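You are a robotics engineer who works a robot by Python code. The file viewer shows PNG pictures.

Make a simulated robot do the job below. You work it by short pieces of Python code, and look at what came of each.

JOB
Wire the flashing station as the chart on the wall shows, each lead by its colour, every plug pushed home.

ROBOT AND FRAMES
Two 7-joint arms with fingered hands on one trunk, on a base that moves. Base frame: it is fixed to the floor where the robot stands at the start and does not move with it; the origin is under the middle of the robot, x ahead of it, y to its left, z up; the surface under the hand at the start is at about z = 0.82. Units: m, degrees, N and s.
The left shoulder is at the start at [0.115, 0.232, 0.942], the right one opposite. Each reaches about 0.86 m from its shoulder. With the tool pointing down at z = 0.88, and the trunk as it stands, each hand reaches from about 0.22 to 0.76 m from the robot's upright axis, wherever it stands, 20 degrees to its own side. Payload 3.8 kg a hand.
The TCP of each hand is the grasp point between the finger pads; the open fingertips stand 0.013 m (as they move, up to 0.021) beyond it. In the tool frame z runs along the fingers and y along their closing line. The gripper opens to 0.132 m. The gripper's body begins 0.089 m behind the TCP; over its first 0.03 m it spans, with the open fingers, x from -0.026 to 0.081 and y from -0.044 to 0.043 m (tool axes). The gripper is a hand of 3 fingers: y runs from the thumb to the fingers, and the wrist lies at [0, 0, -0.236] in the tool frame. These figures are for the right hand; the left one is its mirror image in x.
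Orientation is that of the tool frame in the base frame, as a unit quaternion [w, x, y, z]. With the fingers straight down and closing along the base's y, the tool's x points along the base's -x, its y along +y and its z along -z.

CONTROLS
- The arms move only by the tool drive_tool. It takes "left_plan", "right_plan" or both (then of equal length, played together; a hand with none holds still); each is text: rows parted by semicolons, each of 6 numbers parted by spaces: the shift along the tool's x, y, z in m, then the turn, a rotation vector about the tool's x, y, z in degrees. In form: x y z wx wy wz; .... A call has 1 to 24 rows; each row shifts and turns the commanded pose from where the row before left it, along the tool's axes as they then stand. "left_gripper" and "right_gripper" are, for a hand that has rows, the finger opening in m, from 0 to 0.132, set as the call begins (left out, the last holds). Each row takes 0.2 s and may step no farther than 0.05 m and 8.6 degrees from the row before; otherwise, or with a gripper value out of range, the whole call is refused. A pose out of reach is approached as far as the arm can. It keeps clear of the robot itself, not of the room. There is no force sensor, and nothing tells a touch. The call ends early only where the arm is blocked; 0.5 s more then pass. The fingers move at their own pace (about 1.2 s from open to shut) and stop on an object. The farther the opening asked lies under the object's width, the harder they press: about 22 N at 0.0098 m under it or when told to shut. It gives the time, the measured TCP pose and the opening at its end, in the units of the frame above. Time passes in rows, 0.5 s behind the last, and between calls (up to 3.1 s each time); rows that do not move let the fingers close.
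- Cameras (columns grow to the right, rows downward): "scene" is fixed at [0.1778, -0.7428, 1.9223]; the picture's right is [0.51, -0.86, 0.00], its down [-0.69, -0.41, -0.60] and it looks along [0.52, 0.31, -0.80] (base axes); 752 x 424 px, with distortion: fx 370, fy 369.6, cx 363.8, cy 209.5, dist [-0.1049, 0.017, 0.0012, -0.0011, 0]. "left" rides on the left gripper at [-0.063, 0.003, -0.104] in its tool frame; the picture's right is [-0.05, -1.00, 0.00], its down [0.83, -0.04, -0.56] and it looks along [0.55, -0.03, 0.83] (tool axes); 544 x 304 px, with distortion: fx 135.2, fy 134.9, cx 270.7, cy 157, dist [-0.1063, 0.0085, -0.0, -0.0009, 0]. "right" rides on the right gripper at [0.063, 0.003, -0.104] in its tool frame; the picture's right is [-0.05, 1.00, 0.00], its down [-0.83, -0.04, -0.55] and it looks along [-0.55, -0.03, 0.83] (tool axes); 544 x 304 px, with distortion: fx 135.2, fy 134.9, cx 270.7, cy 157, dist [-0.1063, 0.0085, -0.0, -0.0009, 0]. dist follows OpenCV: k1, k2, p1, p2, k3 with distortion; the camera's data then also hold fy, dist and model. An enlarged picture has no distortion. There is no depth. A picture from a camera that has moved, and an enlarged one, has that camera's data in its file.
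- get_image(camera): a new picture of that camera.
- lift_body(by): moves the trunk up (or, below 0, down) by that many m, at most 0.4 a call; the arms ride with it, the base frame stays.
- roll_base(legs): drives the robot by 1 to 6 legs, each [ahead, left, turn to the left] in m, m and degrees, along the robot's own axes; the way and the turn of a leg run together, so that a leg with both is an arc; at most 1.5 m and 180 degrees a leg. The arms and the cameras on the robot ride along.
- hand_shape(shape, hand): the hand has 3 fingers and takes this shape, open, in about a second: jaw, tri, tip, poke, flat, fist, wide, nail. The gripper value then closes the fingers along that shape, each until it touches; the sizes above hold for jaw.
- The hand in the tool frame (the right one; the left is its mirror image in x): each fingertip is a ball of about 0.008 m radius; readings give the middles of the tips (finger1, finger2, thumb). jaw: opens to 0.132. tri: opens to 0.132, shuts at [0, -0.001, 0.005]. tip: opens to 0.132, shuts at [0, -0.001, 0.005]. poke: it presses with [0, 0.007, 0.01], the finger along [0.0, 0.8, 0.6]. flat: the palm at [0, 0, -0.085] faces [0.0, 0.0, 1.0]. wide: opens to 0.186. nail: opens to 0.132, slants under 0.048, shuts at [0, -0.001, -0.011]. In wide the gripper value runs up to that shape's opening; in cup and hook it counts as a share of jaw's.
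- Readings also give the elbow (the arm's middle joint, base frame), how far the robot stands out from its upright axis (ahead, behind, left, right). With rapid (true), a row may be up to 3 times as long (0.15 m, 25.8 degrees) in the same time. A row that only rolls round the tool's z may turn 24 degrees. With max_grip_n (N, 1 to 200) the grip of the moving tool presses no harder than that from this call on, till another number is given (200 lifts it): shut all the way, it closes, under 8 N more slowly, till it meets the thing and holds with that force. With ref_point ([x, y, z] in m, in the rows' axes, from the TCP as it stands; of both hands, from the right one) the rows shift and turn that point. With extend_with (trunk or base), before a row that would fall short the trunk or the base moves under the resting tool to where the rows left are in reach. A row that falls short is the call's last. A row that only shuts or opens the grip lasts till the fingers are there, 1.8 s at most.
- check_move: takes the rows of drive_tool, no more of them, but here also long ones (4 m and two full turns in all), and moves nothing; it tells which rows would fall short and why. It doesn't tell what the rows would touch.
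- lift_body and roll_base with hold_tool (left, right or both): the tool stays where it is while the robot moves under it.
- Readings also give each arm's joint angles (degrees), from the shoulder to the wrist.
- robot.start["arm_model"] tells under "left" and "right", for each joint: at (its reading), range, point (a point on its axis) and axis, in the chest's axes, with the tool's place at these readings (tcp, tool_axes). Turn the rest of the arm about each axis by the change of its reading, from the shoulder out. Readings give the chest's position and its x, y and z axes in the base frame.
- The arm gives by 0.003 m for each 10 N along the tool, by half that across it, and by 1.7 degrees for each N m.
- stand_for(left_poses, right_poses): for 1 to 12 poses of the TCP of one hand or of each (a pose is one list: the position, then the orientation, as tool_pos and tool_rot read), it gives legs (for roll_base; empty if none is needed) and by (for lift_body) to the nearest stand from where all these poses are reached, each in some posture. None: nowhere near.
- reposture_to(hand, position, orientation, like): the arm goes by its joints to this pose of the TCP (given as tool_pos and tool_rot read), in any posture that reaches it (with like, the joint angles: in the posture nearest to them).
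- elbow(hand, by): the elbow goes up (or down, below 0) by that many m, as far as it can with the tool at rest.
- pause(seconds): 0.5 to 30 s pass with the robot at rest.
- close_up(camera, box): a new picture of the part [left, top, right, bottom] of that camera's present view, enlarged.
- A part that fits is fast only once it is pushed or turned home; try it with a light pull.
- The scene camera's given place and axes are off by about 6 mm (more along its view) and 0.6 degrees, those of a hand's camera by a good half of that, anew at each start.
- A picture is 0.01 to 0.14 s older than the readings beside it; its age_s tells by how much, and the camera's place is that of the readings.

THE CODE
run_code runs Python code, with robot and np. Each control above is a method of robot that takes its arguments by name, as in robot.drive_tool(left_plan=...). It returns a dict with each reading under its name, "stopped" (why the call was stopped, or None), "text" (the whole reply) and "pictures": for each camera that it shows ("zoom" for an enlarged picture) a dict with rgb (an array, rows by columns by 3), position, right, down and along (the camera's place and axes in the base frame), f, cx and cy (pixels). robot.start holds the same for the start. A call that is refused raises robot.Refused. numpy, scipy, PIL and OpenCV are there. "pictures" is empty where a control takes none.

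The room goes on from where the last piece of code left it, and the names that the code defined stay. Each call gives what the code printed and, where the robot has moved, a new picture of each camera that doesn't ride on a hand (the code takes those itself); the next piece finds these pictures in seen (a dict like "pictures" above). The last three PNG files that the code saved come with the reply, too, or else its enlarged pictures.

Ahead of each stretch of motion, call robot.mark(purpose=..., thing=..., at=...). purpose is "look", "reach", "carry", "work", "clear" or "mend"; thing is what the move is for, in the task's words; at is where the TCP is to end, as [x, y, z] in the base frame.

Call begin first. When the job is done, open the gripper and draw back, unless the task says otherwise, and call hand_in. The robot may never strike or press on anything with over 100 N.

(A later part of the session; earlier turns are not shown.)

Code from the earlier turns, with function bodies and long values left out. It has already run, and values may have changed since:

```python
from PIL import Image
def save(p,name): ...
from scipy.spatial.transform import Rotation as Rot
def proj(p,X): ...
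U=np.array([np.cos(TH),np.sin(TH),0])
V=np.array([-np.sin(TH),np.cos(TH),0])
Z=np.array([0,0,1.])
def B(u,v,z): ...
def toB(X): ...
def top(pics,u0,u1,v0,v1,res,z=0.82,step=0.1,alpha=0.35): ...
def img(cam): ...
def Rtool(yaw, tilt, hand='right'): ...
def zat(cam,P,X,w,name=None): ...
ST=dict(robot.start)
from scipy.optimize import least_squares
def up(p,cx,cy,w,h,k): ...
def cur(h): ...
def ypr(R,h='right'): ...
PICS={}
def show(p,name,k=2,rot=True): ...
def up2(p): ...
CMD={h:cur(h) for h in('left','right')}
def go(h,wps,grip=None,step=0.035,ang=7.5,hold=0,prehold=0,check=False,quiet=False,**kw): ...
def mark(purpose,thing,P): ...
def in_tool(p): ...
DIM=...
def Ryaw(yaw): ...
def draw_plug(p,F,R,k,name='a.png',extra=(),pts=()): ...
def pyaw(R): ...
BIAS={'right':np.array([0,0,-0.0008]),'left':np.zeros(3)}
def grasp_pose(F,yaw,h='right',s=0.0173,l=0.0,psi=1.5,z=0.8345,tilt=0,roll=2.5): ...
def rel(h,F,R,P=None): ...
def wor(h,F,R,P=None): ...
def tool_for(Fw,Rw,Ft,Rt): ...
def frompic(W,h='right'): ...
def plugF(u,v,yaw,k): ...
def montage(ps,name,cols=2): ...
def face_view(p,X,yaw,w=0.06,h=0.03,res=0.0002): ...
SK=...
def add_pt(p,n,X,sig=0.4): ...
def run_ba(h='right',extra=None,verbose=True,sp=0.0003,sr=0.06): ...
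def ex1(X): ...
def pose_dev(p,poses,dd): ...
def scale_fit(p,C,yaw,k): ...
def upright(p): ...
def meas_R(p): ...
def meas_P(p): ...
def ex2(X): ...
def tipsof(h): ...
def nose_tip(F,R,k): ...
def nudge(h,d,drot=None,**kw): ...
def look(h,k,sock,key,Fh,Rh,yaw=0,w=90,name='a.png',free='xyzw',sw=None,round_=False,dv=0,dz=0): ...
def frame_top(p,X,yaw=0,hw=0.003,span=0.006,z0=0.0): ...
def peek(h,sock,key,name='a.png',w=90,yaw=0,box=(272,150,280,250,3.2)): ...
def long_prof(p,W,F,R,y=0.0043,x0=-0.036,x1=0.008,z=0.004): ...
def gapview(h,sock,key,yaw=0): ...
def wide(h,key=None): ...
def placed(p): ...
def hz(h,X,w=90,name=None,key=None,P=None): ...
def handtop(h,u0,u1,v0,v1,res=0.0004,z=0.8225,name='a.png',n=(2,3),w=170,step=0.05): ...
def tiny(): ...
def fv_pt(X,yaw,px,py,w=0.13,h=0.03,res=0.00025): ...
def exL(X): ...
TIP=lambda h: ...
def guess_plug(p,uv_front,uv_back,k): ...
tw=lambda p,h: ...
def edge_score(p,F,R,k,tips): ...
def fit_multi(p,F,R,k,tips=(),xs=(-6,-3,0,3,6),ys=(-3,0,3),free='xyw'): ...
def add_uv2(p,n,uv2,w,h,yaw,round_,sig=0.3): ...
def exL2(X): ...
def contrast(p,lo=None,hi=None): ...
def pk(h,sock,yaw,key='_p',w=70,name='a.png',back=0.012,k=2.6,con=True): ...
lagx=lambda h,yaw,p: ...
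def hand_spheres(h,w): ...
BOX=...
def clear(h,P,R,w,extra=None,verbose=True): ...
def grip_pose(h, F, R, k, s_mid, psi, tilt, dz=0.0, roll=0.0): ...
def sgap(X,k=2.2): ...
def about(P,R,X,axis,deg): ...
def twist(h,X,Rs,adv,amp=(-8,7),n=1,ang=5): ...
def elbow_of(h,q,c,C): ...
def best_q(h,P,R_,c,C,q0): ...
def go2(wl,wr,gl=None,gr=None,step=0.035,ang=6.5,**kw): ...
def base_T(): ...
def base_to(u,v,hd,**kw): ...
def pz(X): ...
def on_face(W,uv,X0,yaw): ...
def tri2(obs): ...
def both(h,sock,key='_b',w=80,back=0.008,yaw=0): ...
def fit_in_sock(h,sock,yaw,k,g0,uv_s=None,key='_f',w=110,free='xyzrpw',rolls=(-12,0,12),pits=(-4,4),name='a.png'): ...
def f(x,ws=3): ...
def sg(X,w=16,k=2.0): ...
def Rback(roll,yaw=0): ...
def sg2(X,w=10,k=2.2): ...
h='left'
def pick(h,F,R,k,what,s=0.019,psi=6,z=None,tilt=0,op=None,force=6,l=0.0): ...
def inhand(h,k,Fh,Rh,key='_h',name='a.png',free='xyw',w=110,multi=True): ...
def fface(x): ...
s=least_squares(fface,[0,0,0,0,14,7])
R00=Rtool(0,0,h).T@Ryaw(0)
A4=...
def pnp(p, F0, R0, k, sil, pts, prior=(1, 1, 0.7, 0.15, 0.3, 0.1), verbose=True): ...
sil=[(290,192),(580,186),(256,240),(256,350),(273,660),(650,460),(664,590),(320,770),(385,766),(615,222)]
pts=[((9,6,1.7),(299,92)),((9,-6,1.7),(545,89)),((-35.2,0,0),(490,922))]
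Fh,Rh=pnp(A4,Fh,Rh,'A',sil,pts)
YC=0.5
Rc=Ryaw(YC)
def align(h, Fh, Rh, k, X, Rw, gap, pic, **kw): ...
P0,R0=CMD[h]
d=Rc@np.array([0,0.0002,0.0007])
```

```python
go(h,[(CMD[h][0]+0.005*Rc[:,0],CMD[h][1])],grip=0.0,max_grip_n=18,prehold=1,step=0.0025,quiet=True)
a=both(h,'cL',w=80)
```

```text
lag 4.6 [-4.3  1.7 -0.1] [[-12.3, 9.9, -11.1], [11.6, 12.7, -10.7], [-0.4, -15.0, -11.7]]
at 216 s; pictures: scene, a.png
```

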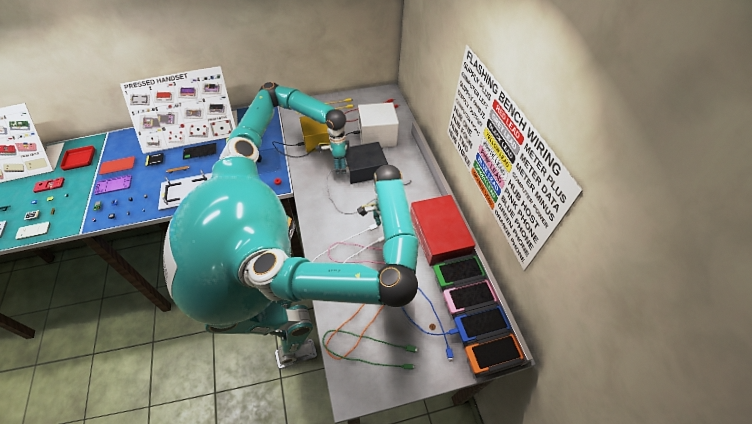

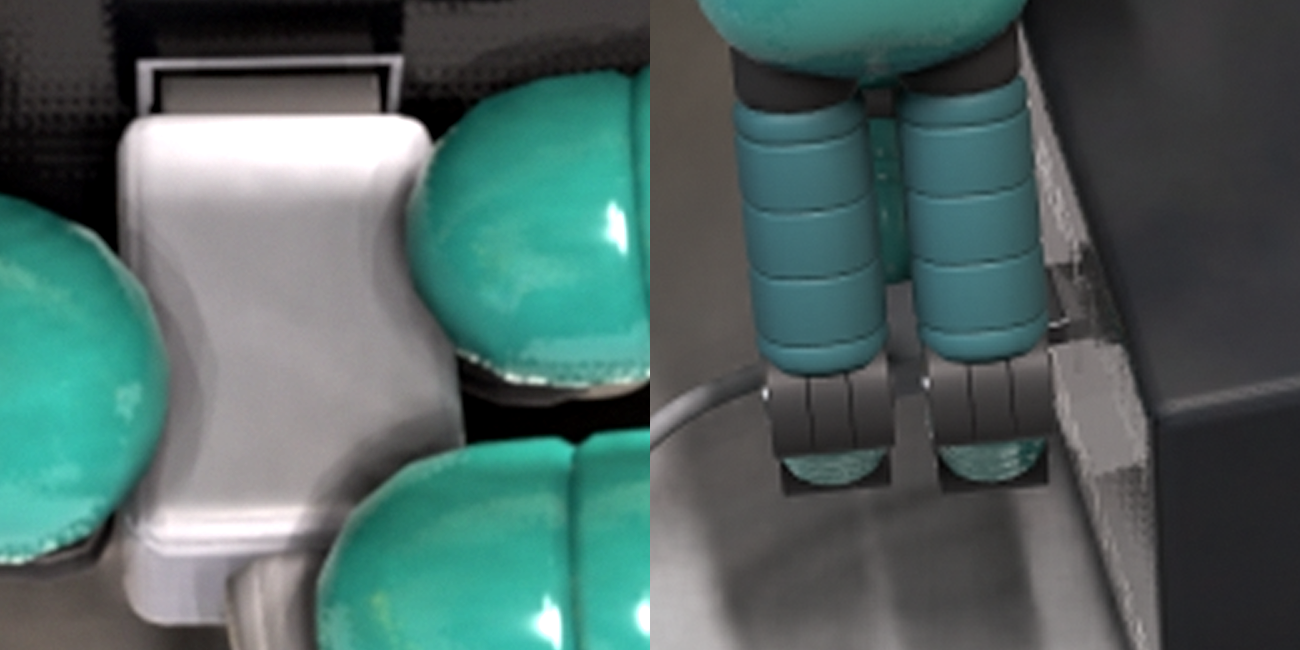

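```python
nudge(h,0.0045*Rc[:,0]+0.0004*V,step=0.0023,quiet=True)
a=both(h,'cL',w=80)
```

```text
lag 2.8 [-2.6  1.6 -0.5] [[-12.3, 9.9, -11.1], [11.6, 12.7, -10.7], [-0.4, -15.0, -11.7]]
at 216 s; pictures: scene, a.png
```

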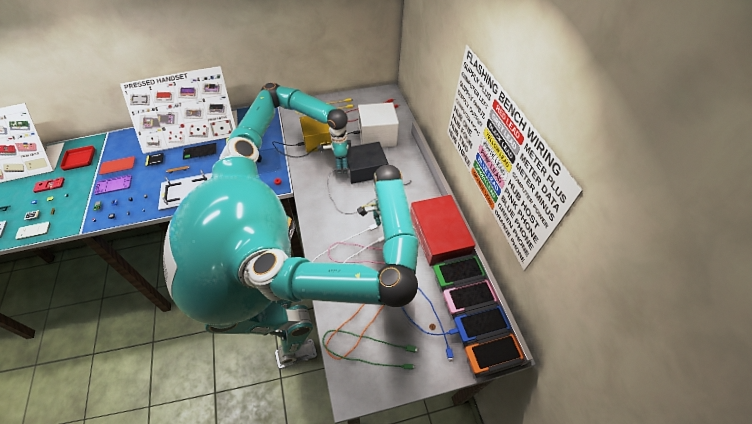

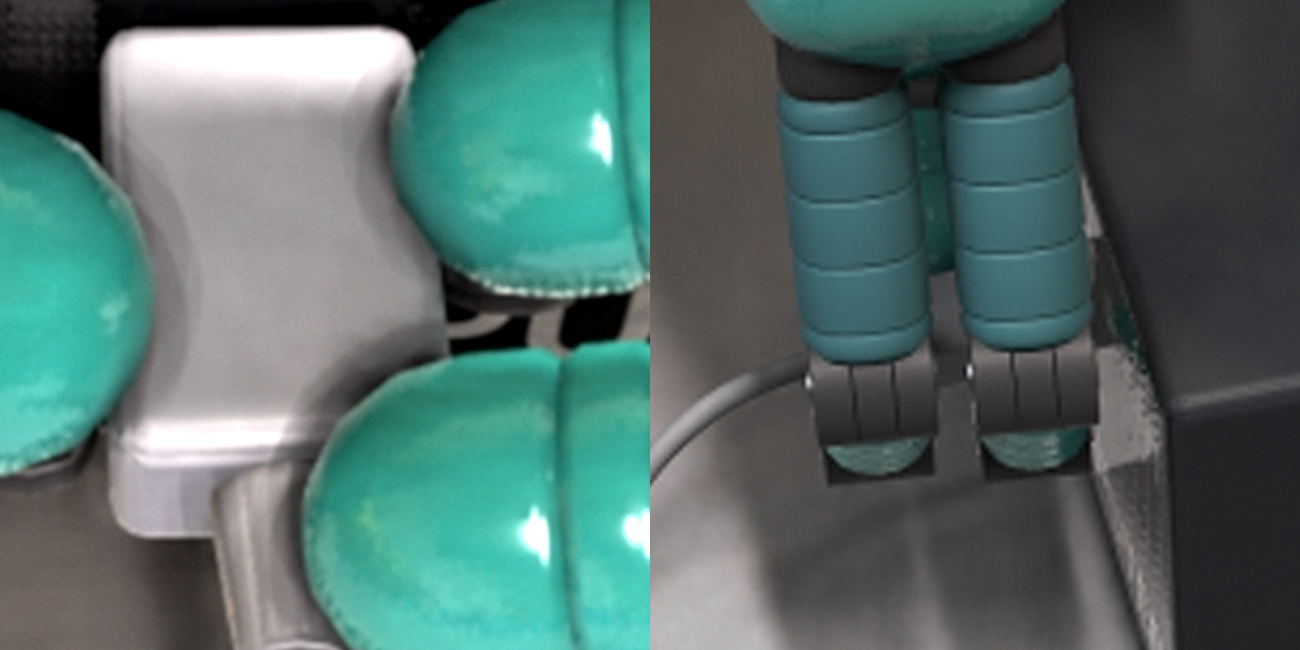

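```python
b=hz(h,SK['cL']+0.012*Z,150,None,'c5');show(contrast(b),'a.png',rot=False)
f0=face_view(PICS['c1'],SK['cL']+0.012*Z,YC,0.12,0.06,0.0002);f1=face_view(b,SK['cL']+0.012*Z+0.004*U,YC,0.12,0.06,0.0002)
montage([f0,f1],'b.png',1)
```

```text
at 216 s; pictures: a.png, b.png
```

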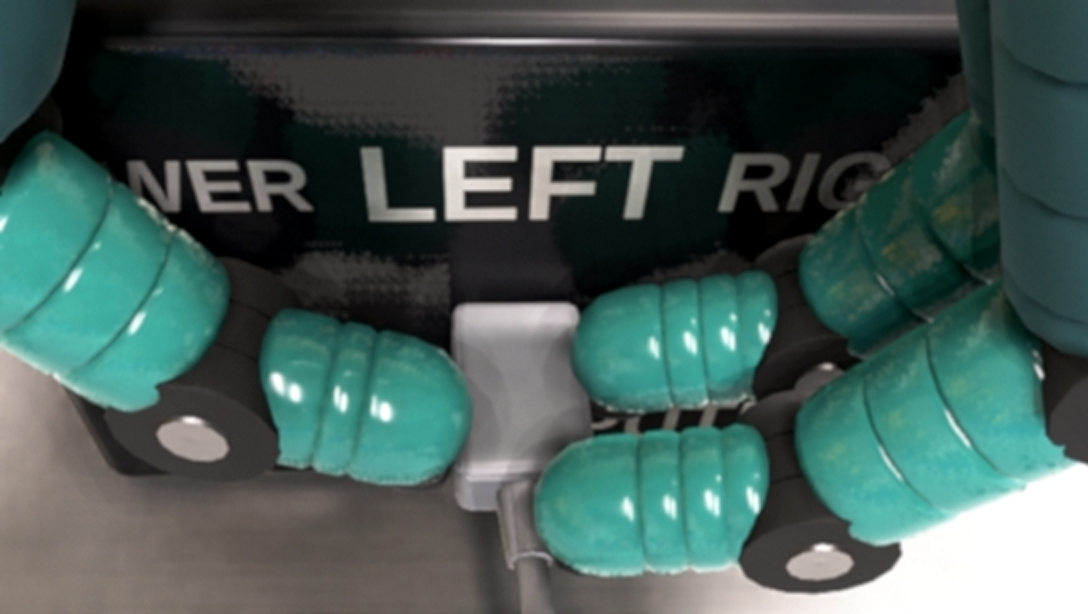

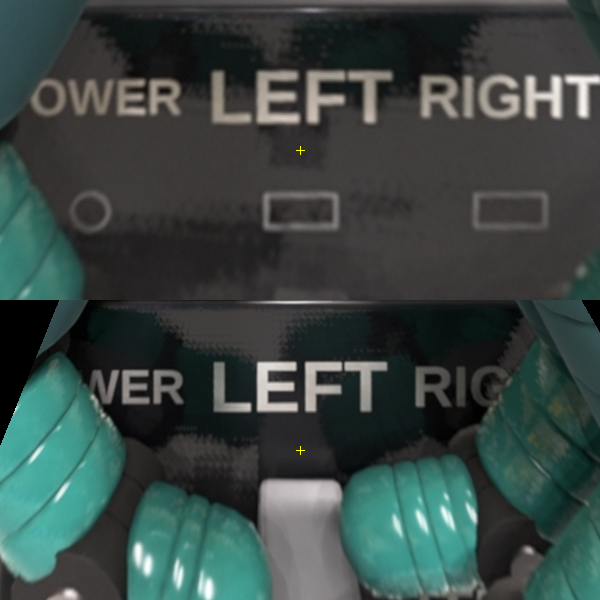

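```python
mark('work','light pull on grey plug',CMD[h][0]-0.005*U)
nudge(h,-0.0055*Rc[:,0],step=0.003,quiet=True)
b2=hz(h,SK['cL']+0.012*Z,150,None,'c6');print(round(lagx(h,0,b2)*1e3,1))
f2=face_view(b2,SK['cL']+0.012*Z+0.002*U,YC,0.06,0.04,0.0001);f1=face_view(b,SK['cL']+0.012*Z+0.0072*U,YC,0.06,0.04,0.0001);f0=face_view(PICS['c1'],SK['cL']+0.012*Z,YC,0.06,0.04,0.0001)
montage([f0,f1,f2],'b.png',2)
```

```text
-2.3
at 217 s; pictures: scene, b.png
```

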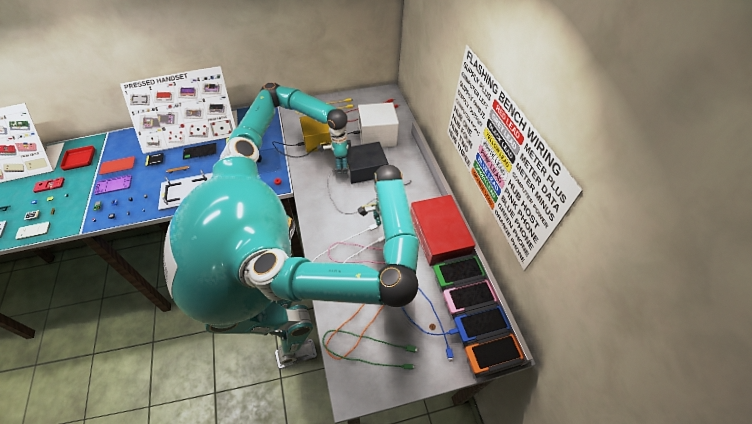

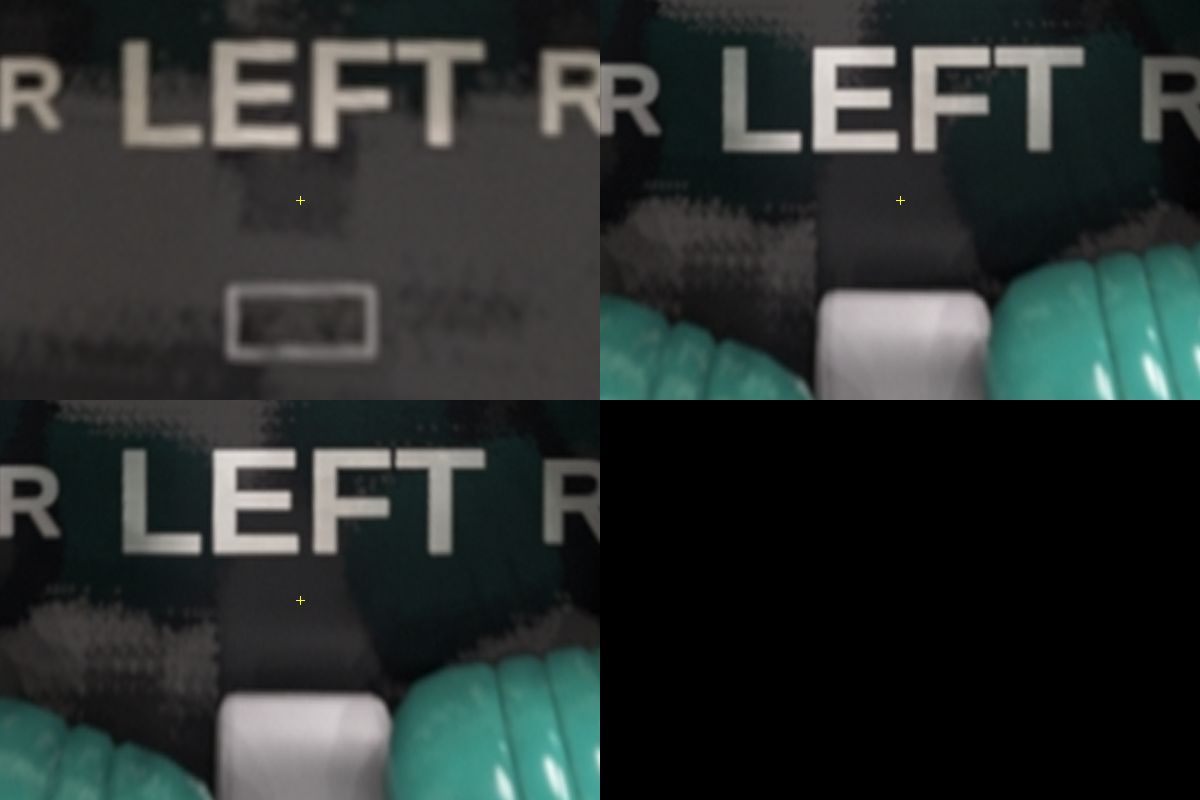

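```python
for k_ in('cR','cL','cP'):SK[k_]=SK[k_]+0.002*U
BOX['computer']=(SK['cL']*np.array([1,1,0]),YC,0.15,0.131,0.900)
S=img('scene');t=[S]+[zat('scene',S,B(u,v,0.82),110) for u in(0.70,0.88,1.05) for v in(0.45,0.6)]
Image.fromarray(top(t,0.58,1.16,0.3,0.8,0.0007,z=0.825,step=0.05,alpha=0.18)).save('a.png')
w=wide('right');show(w,'b.png',rot=False)
```

```text
at 217 s; pictures: a.png, b.png
```

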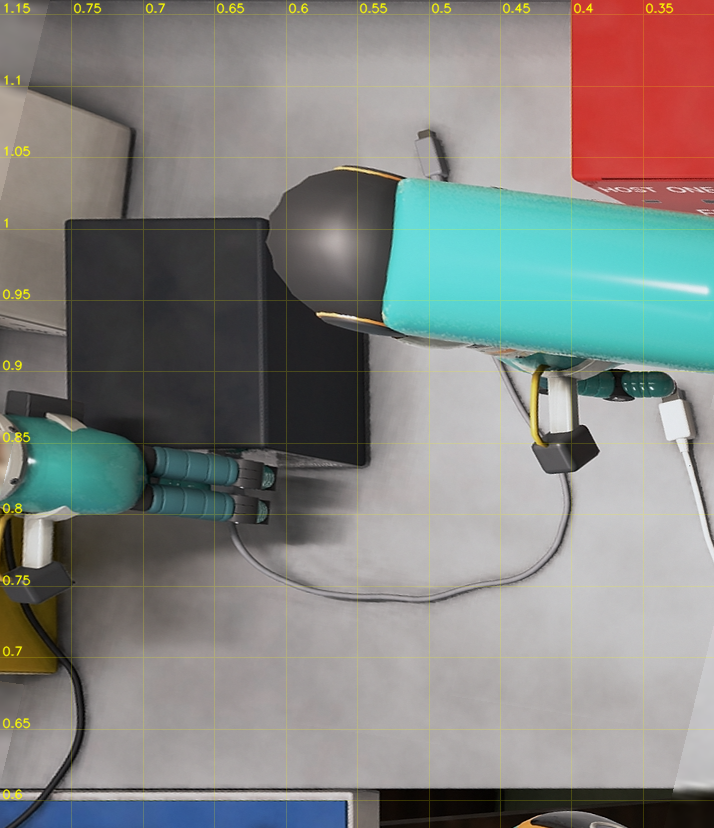

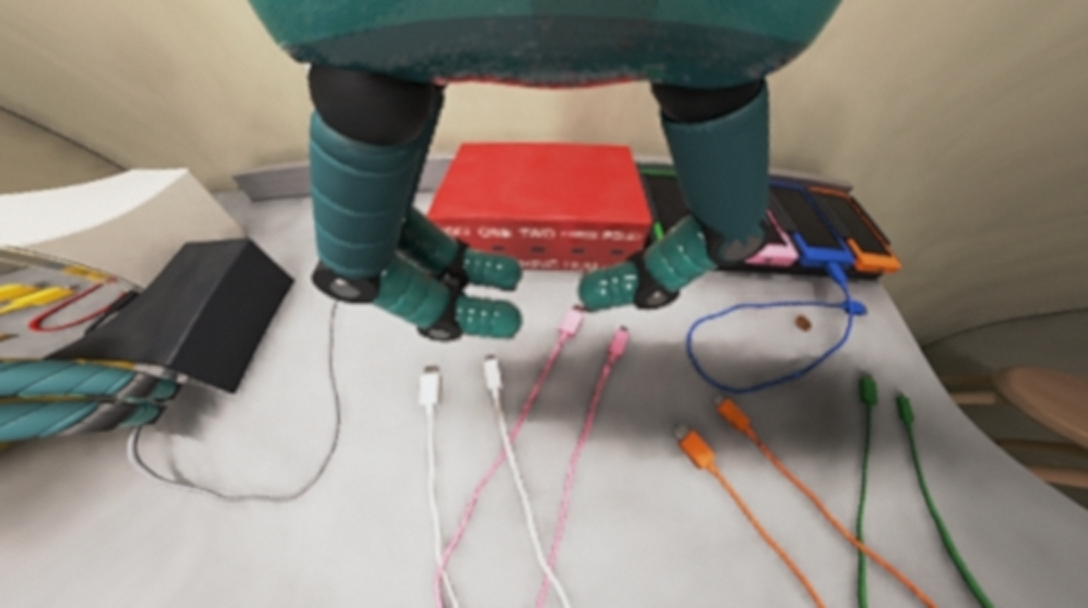

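```python
def hover(h,u,v,yaw,k,what,via,op,s=0.019,psi=6,dz=0.028,prehold=1,step=0.045,ang=7.5,check=False):
    Fg=plugF(u,v,yaw,k);Pg,Rg=grasp_pose(Fg,yaw,h,s=s,psi=psi,z=0.8185,roll=0)
    wl=list(via)+[(Pg+dz*Z,Rg)];P_=CMD[h]
    for q in wl:
        for t in(0.5,1):
            c=clear(h,P_[0]+(q[0]-P_[0])*t,q[1],op,verbose=False)
            if c and min(x[0] for x in c.values())<10:print(toB(q[0]).round(3),t,c)
        P_=q
    if check:return go(h,wl,step=step,ang=ang,check=True)
    mark('reach',what,Pg)
    go(h,wl,grip=op,prehold=prehold,step=step,ang=ang)
    return locate(h,Fg,Ryaw(yaw),k)
def locate(h,Fg,Rg,k,name='a.png'):
    a=hz(h,Fg-0.013*Rg[:,0],150,None,'_g');W=placed(a)
    F,R=fit_multi(W,Fg,Rg,k,tips=[a['cmd'][0]+a['cmd'][1]@np.array(t) for t in ST[h+'_fingertips']]);print(toB(F).round(4),round(pyaw(R),1))
    draw_plug(up2(W),F,R,k,name);return F,R
P0,R0=CMD[h]
mark('clear','grey big plug',P0+0.06*Z)
go(h,[(P0-0.002*U+0.006*Z,R0),(P0-0.008*U+0.035*Z,R0),(P0-0.006*U+0.075*Z-0.01*V,Rtool(-5,0,h))],grip=0.024,prehold=1,step=0.04,quiet=True)
zs=zat('scene',img('scene'),SK['cL']-0.0*U,16);im0=contrast(up(zs,376,210,400,300,2))
F,R=hover(h,1.036,0.493,12,'C','grey lead, small plug',[(B(0.90,0.55,0.945),Rtool(0,0,h)),(B(1.015,0.497,0.91),Rtool(6,0,h))],0.021,prehold=0)
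save(im0,'b.png')
```

```text
left [1.0301 0.4913 0.8466] [ 5.88 -0.15  0.07] w 0.0207 q [109, 37, -66, 56, 84, -94, -51]
   off cmd mm [-0.1 -0.5  0.1] deg [ 0.05  0.15 -0.12]
score 3.75 fit {'x': np.float64(0.0), 'y': np.float64(0.03), 'w': np.float64(0.14)} n 79 rms 0.42
[1.0507 0.4987 0.8245] 15.4
at 221 s; pictures: scene, a.png, b.png
```

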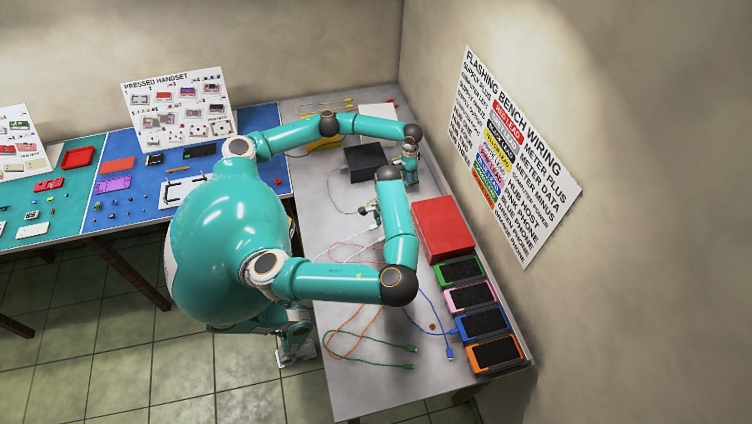

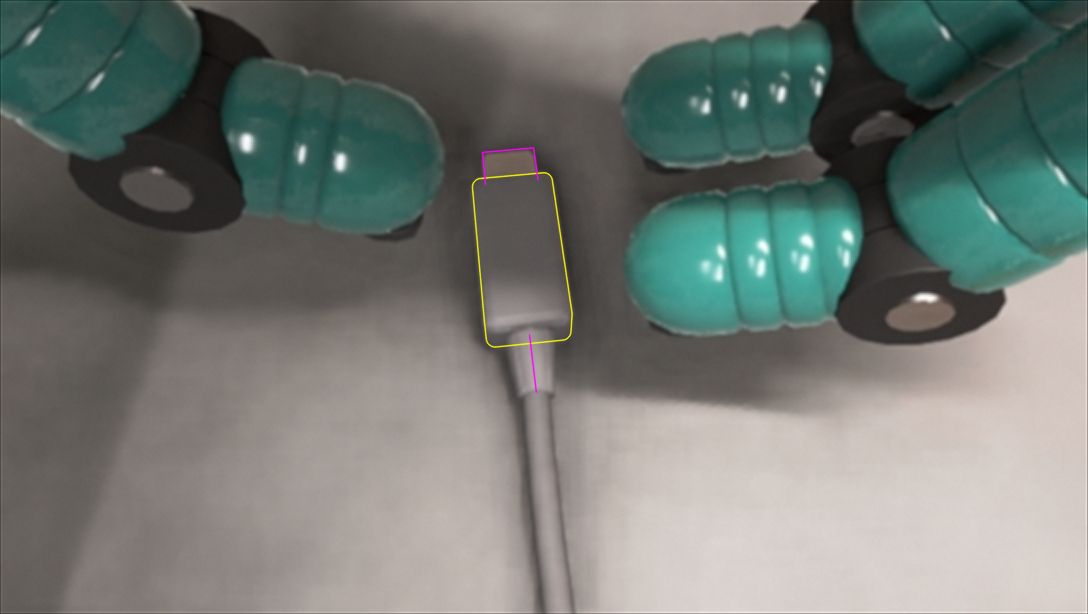

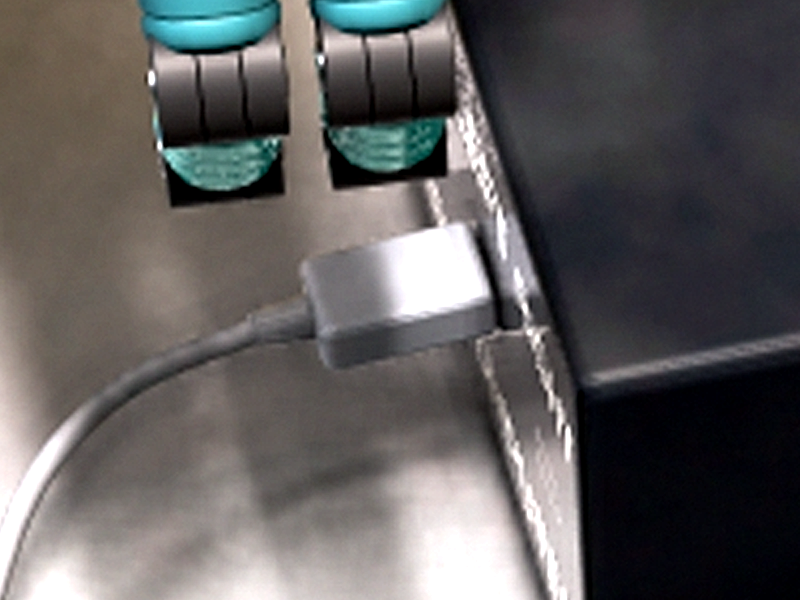

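```python
pick(h,F,R,'C','grey lead, small plug',s=0.019,psi=6,z=0.818)
Fh,Rh=rel(h,F,R);a0=hz(h,TIP(h),110,None,'_h0')
P0,R0=CMD[h];mark('carry','grey lead, small plug',SK['mD']-0.045*U)
go(h,[(P0+0.008*Z,R0),(P0+0.016*Z,R0),(P0+0.03*Z,R0)],step=0.025,quiet=True)
Fh,Rh=inhand(h,'C',Fh,Rh,free='xyzw',name=None)
A4=up(in_tool(PICS['_h']),260,135,240,240,4);draw_plug(contrast(A4),Fh,Rh,'C','a.png')
```

```text
{}
left [1.0328 0.494  0.8167] [ 9.39  0.04 -0.11] w 0.0208 q [107, 36, -67, 55, 83, -91, -48]
   off cmd mm [ 1.4  0.2 -1.3] deg [-0.1  -0.05 -0.06]
[[-11.7, 11.0, -10.8], [11.7, 10.9, -11.8], [-0.2, -14.1, -11.8]]
score 3.54 fit {'x': np.float64(-0.04), 'y': np.float64(0.0), 'z': np.float64(0.03), 'w': np.float64(-0.06)} n 43 rms 0.55
in hand [ 17.1  -3.9 -10.7] rpw [ 0.  0. 10.] [[-11.7, 11.0, -10.8], [11.7, 10.9, -11.8], [-0.2, -13.6, -12.4]]
at 224 s; pictures: scene, a.png
```

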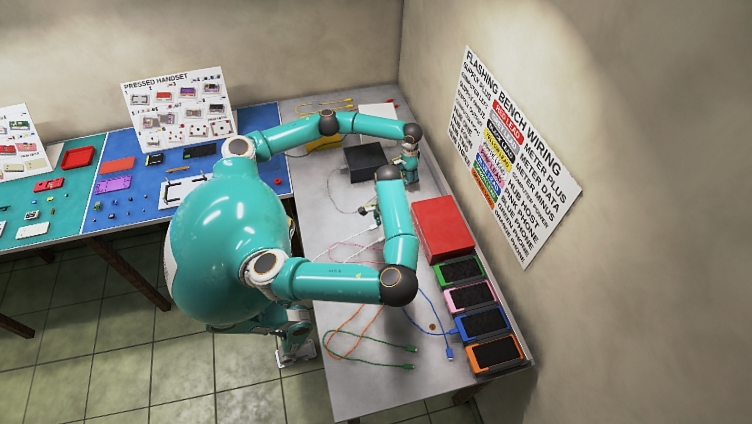

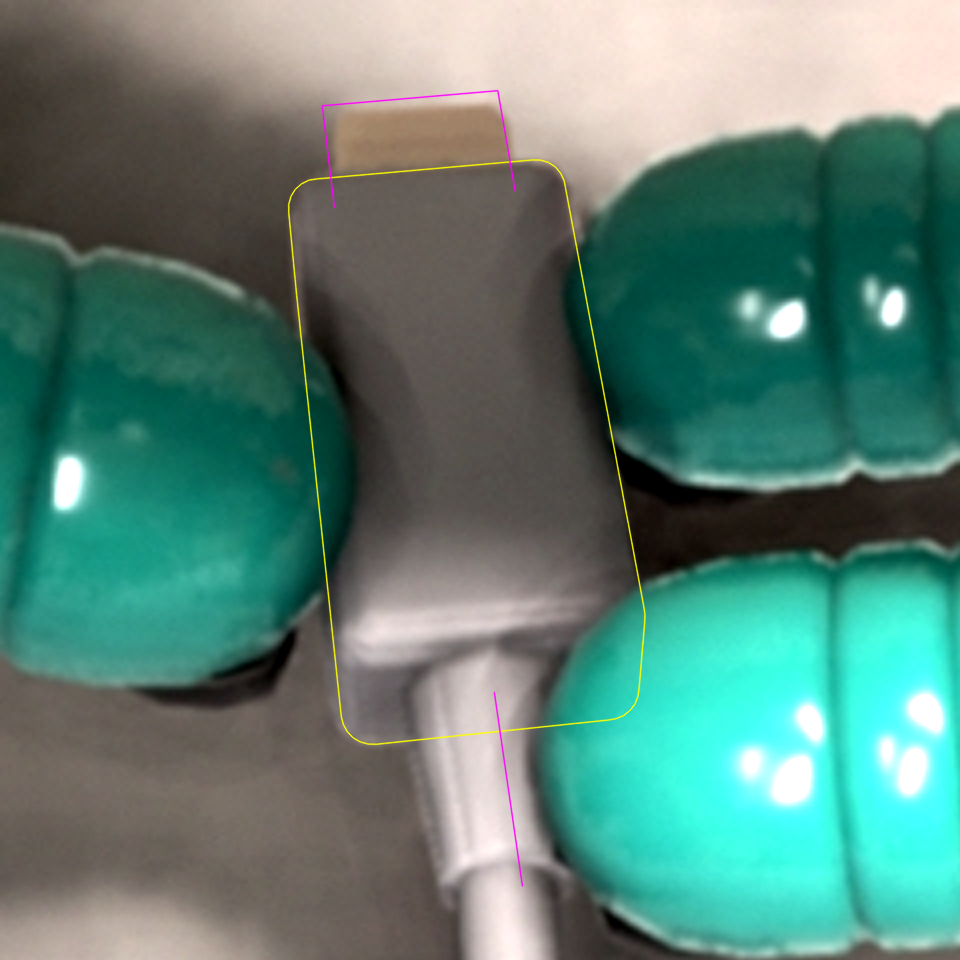

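```python
Rh=R00@Rot.from_rotvec([2.5,0,8.5],degrees=True).as_matrix();Fh=np.array([0.018,-0.0037,-0.0097])
YM=0.8;Rm=Ryaw(YM);SK['mD']=B(0.6765,0.8665,0.8605);BOX['meter']=(B(0.677,0.824,0),YM,0.15,0.131,0.914)
Pt,Rt=tool_for(SK['mD']-(0.0066+0.018)*Rm[:,0],Rm,Fh,Rh);print(toB(Pt),ypr(Rt,h))
wl=[(B(1.0,0.495,0.90),Rtool(7,0,h)),(B(0.90,0.52,0.965),Rtool(2,0,h)),(B(0.79,0.66,1.0),Rtool(-3,0,h)),(B(0.69,0.80,0.985),Rtool(-6,0,h)),(B(0.632,0.862,0.925),Rt),(Pt-BIAS[h]-0.003*U+0.02*Z,Rt),(Pt-BIAS[h],Rt)]
def pathclear(h,wl,op,lim=12):
    P_=CMD[h]
    for q in wl:
        for t in(0.33,0.67,1):
            c=clear(h,P_[0]+(q[0]-P_[0])*t,q[1],op,verbose=False)
            if c and min(x[0] for x in c.values())<lim:print(toB(q[0]).round(3),t,c)
        P_=q
pathclear(h,wl,0.011)
go(h,wl,step=0.04,ang=6.5,check=True)
```

```text
[0.63354361 0.86448235 0.85091187] [-7.70537463  0.18542253 -2.49083288]
22 every row is in reach
left fingertips at the last pose, as now bent (base frame): [[1.046, 0.158, 0.861], [1.06, 0.138, 0.862], [1.073, 0.163, 0.862]]
at 224 s; pictures: scene
```

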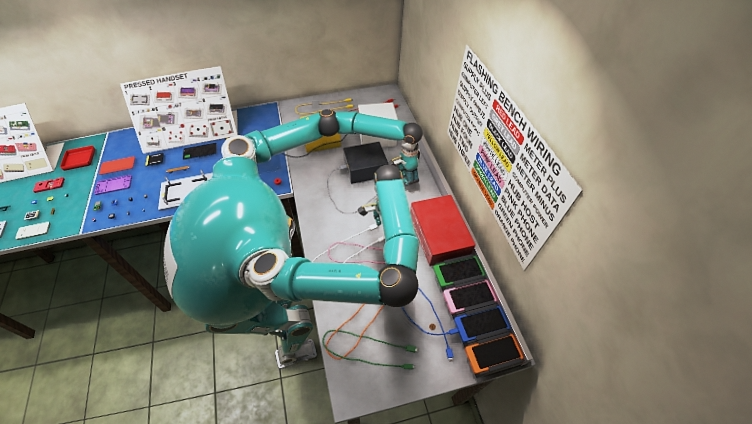

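```python
go(h,wl,step=0.04,ang=6.5)
a=hz(h,SK['mD']-0.012*U-0.012*V,130,None,'d0');show(contrast(a),'a.png',rot=False)
w=wide(h);show(w,'b.png',rot=False)
a=hz(h,TIP(h),110,None,'_h');A4=up(in_tool(a),260,135,240,240,4);draw_plug(contrast(A4),Fh,Rh,'C','c.png')
```

```text
left [0.6346 0.8645 0.85  ] [-7.74  0.21 -2.46] w 0.0083 q [90, 130, -87, 115, 110, -66, -104]
   off cmd mm [ 2.1 -0.1 -2.4] deg [ 0.03 -0.03 -0.03]
at 230 s; pictures: scene, a.png, b.png, c.png
```

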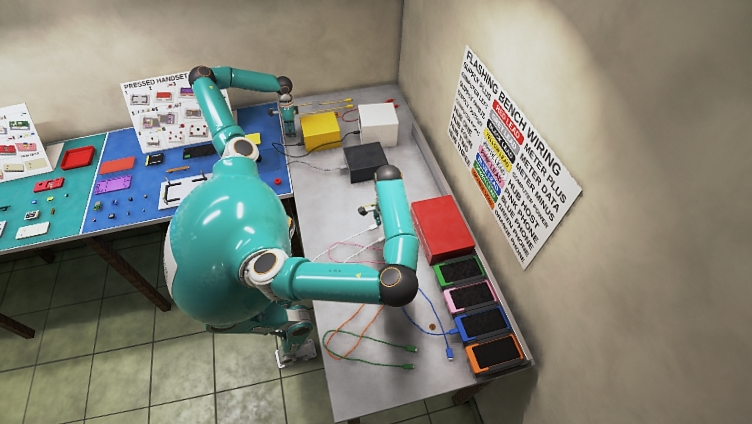

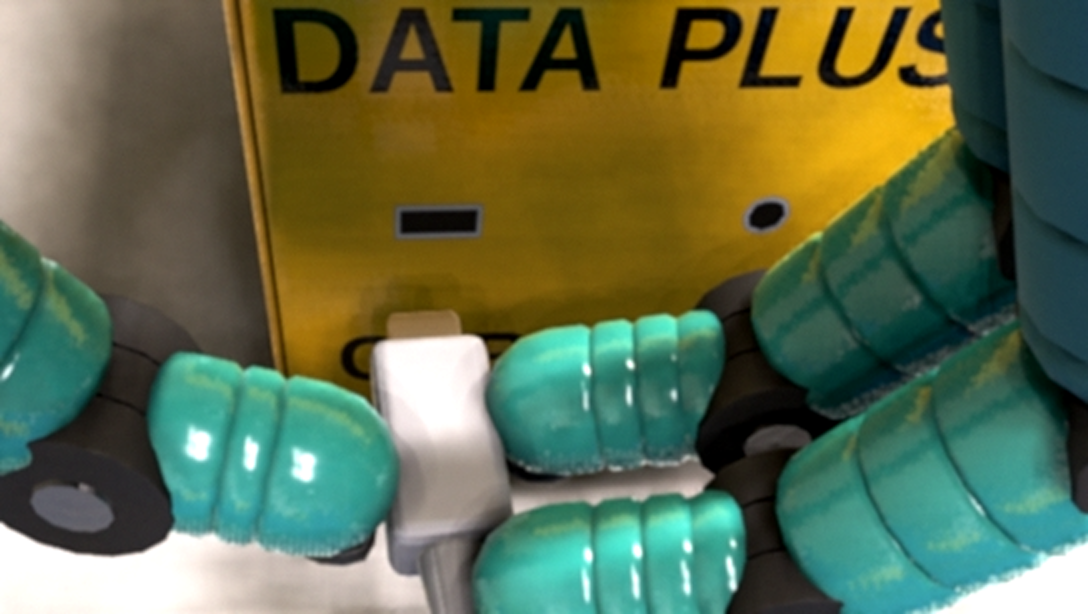

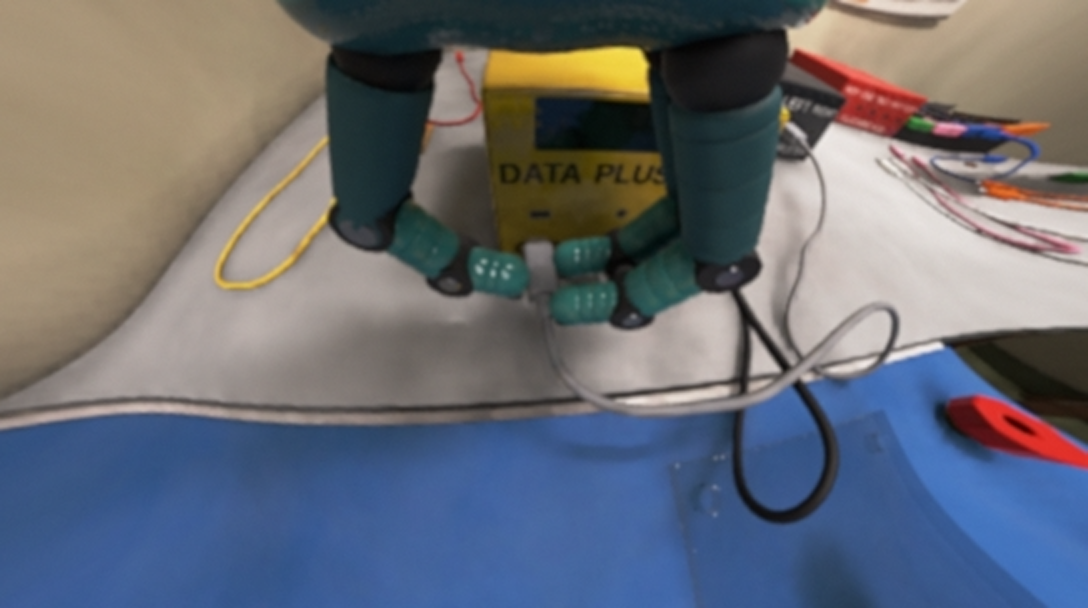

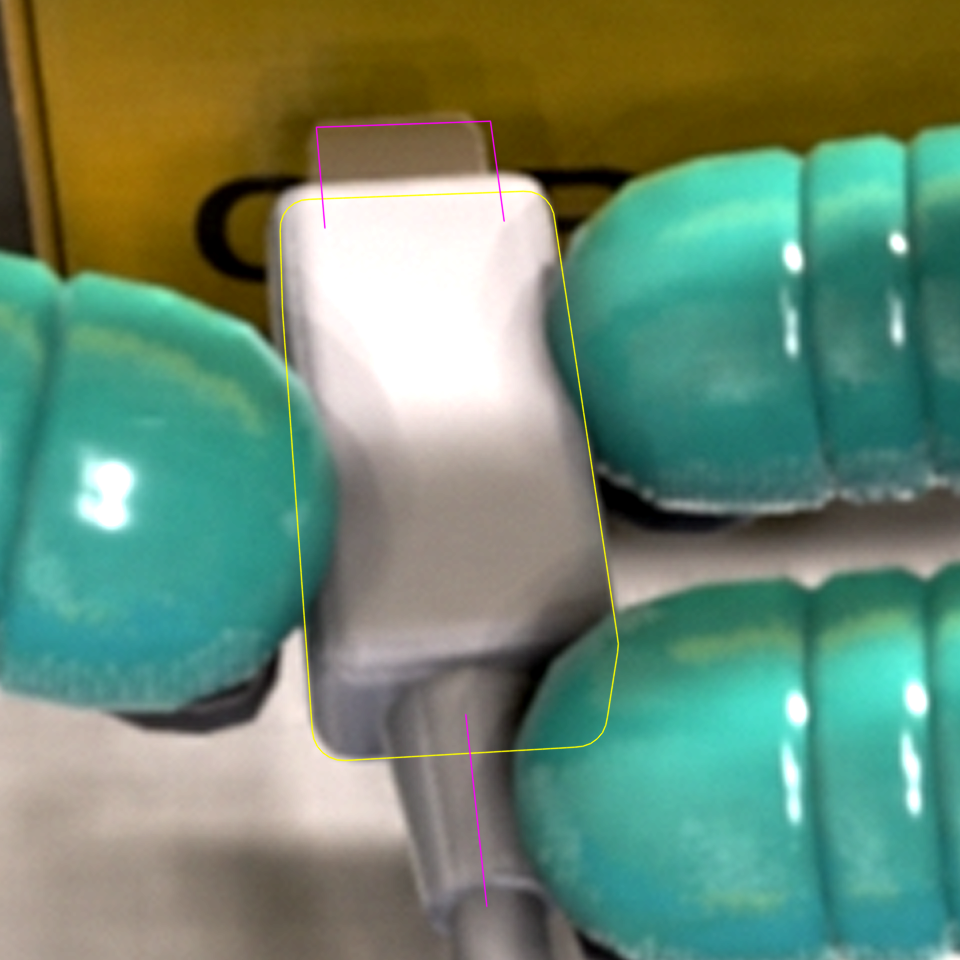

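```python
print(DIM['C'])
G4=up(placed(PICS['_g']),262,130,150,150,5)
sil=[(320,180),(510,174),(268,260),(272,330),(303,680),(550,215),(598,490),(616,600),(345,758),(385,756)]
pts=[((6.3,4.15,0.9),(309,119)),((6.3,-4.15,0.9),(480,113)),((-35.2,0,0),(488,912))]
Fh,Rh=pnp(A4,Fh,Rh,'C',sil,pts);print((Fh*1e3).round(1),Rot.from_matrix(R00.T@Rh).as_rotvec(degrees=True).round(1))
Wd=placed(up2(PICS['d0']));cD=np.array([(396,205),(484,204),(481,238),(395,239)],float)
def fface(x):
    R_=Ryaw(x[3]);X=SK['mD']+Ryaw(0)@x[:3]*1e-3;q=np.array([[0,1,1],[0,-1,1],[0,-1,-1],[0,1,-1]])*np.array([0,x[4],x[5]])*0.5e-3
    return np.r_[(proj(Wd,X+q@R_.T)-cD).ravel(),2*(proj(Wd,X-0.042*R_[:,1])-[766,214])]
s=least_squares(fface,[0,0,0,0,11,5]);print(s.x.round(2),s.fun.round(1))
Xs=SK['mD']+Ryaw(0)@s.x[:3]*1e-3
Fw,Rw=wor(h,Fh,Rh,PICS['d0']['cmd']);print('nose-sock',(Ryaw(s.x[3]).T@(nose_tip(Fw,Rw,'C')-Xs)*1e3).round(1))
zs=zat('scene',img('scene'),SK['mD']+0.0*U,20);Zs=up(zs,376,210,400,300,2);print(np.linalg.norm(proj(Zs,Xs)-proj(Zs,Xs+0.001*U)))
montage([contrast(Zs),contrast(G4)],'a.png')
```

```text
{'L': np.float64(0.02609710945251108), 'W': np.float64(0.01249436900429102), 'H': 0.008, 'l': 0.0065, 'w': 0.0083, 'h': 0.0026}
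pnp [-1.1  0.5  2.2  1.1 -0.6  0.7] rms 0.53
[ 16.8  -4.  -11.9] [ 3.7 -0.5  9.2]
[-1.51 -3.03  0.65  0.19 10.88  5.3 ] [-0.7  0.4 -0.3 -0.5  0.3 -0.6  0.7  0.5  0.   0.1]
nose-sock [-17.7   3.4   1.6]
6.166916829706411
at 230 s; pictures: a.png
```

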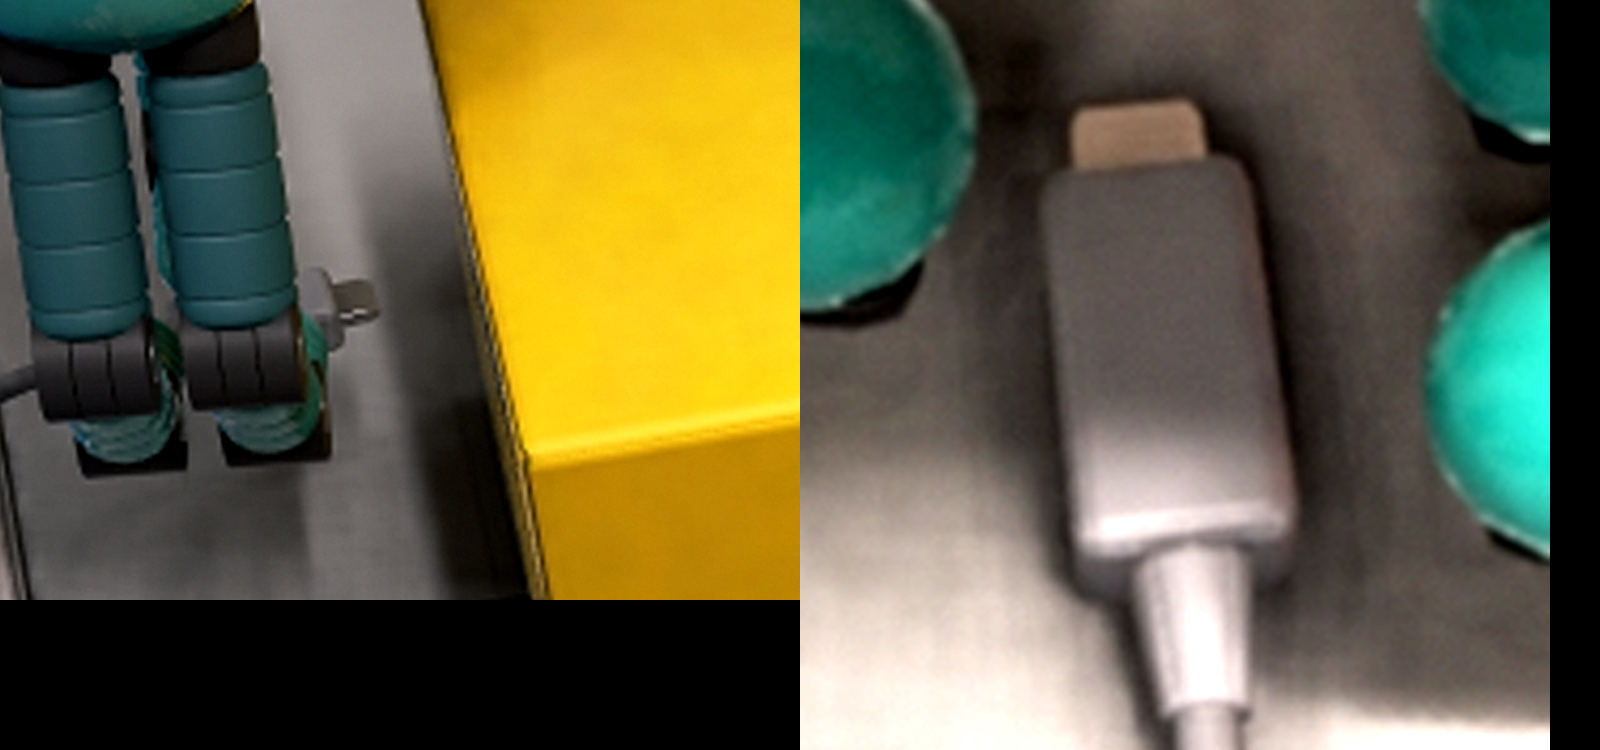

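```python
Fh=Fh+np.array([1.2,0,1.05])*1e-3
YM=0.4;Rm=Ryaw(YM);SK['mD']=Xs;SK['mP']=Xs-0.042*Rm[:,1];SK['mM']=Xs-0.084*Rm[:,1];BOX['meter']=(SK['mP']*np.array([1,1,0]),YM,0.15,0.131,0.914)
PICS['mref']=PICS['d0']
align(h,Fh,Rh,'C',SK['mD'],Rm,0.0015,PICS['d0'])
a=both(h,'mD',w=80,back=0.005)
```

```text
move [14.8 -3.  -0.3] [-1.4  0.6 -1.1] {'meter': (np.float64(1.5), [12.0, 14.0, -11.0])}
left [0.6494 0.8607 0.8492] [-8.81  0.04 -4.1 ] w 0.0083 q [90, 127, -86, 112, 111, -68, -106]
   off cmd mm [ 2.  -1.  -2.9] deg [-0.13 -0.17  0.01]
lag -0.6 [ 0.1 -0.5 -0.6] [[-11.7, 11.0, -10.8], [11.7, 10.9, -11.8], [-0.2, -13.6, -12.4]]
at 230 s; pictures: scene, a.png
```

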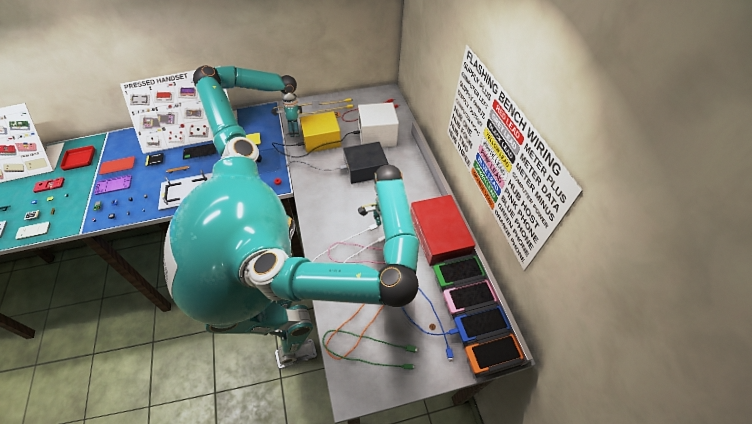

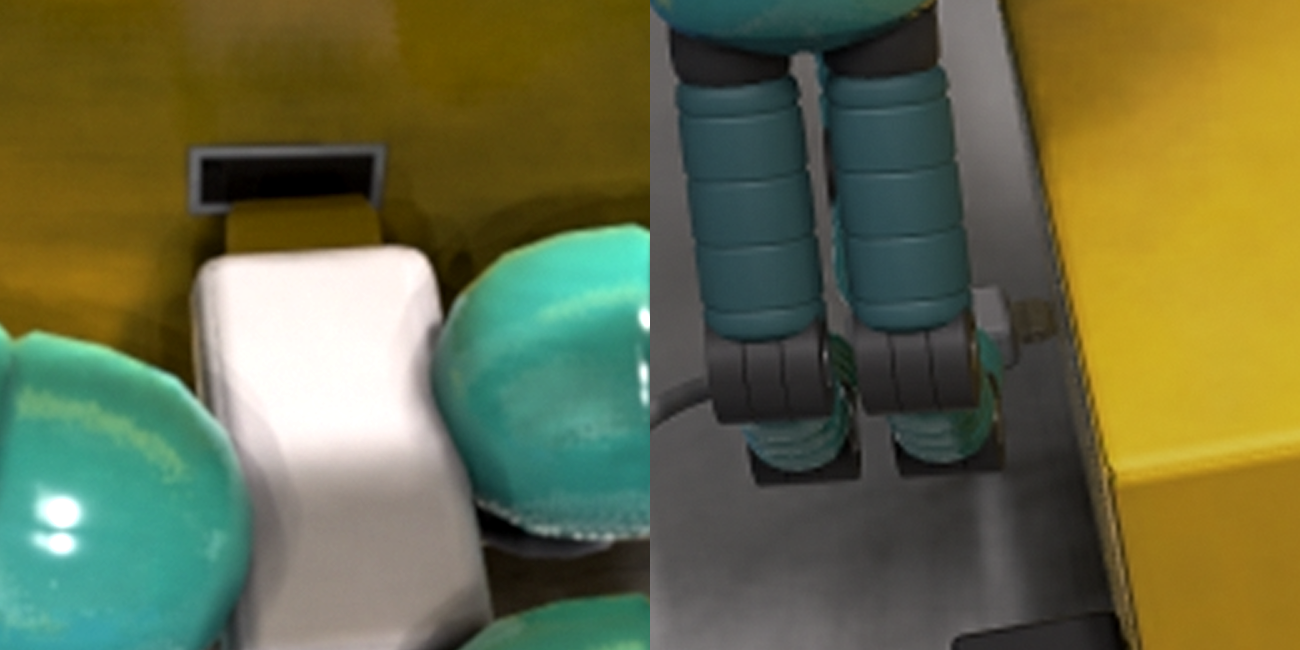

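```python
def adjust(h,X,Rw,d,rot=(0,0,0)):
    P0,R0=CMD[h];Q=Rot.from_rotvec(Rw@np.array(rot,float),degrees=True).as_matrix();Xc=X-BIAS[h]
    return Xc+Q@(P0-Xc)+Rw@np.array(d)*1e-3,Q@R0
P1,R1=adjust(h,SK['mD'],Rm,(0.8,0.8,0.7),(1.5,0,-1.3))
go(h,[(P1,R1)],quiet=True)
a=both(h,'mD',w=80,back=0.005)
```

```text
lag -0.2 [ 0.4 -0.8 -1. ] [[-11.7, 11.0, -10.8], [11.7, 10.9, -11.8], [-0.2, -13.6, -12.4]]
at 231 s; pictures: scene, a.png
```

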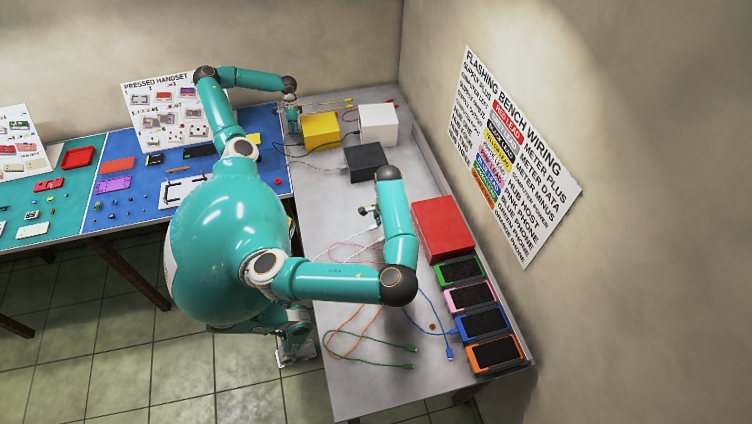

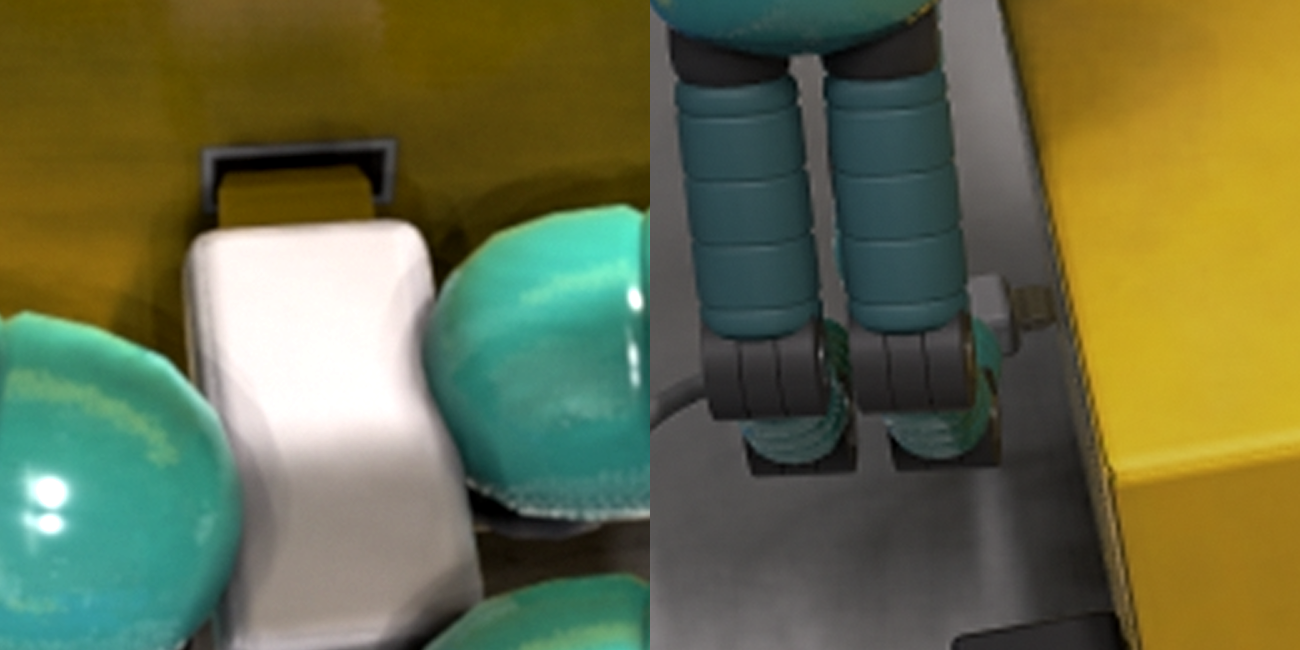

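```python
mark('work','push grey plug into METER DATA',CMD[h][0]+0.008*U)
P0,R0=CMD[h];d=Rm@np.array([0,-0.0002,-0.0007])
go(h,[(P0+d+0.0005*Rm[:,0],R0),(P0+d+0.0045*Rm[:,0],R0)],step=0.002,quiet=True)
a=both(h,'mD',w=80,back=0.005)
```

```text
lag 3.0 [-3.1  0.8 -1.9] [[-11.7, 11.0, -10.8], [11.7, 10.9, -11.8], [-0.2, -13.6, -12.4]]
at 232 s; pictures: scene, a.png
```

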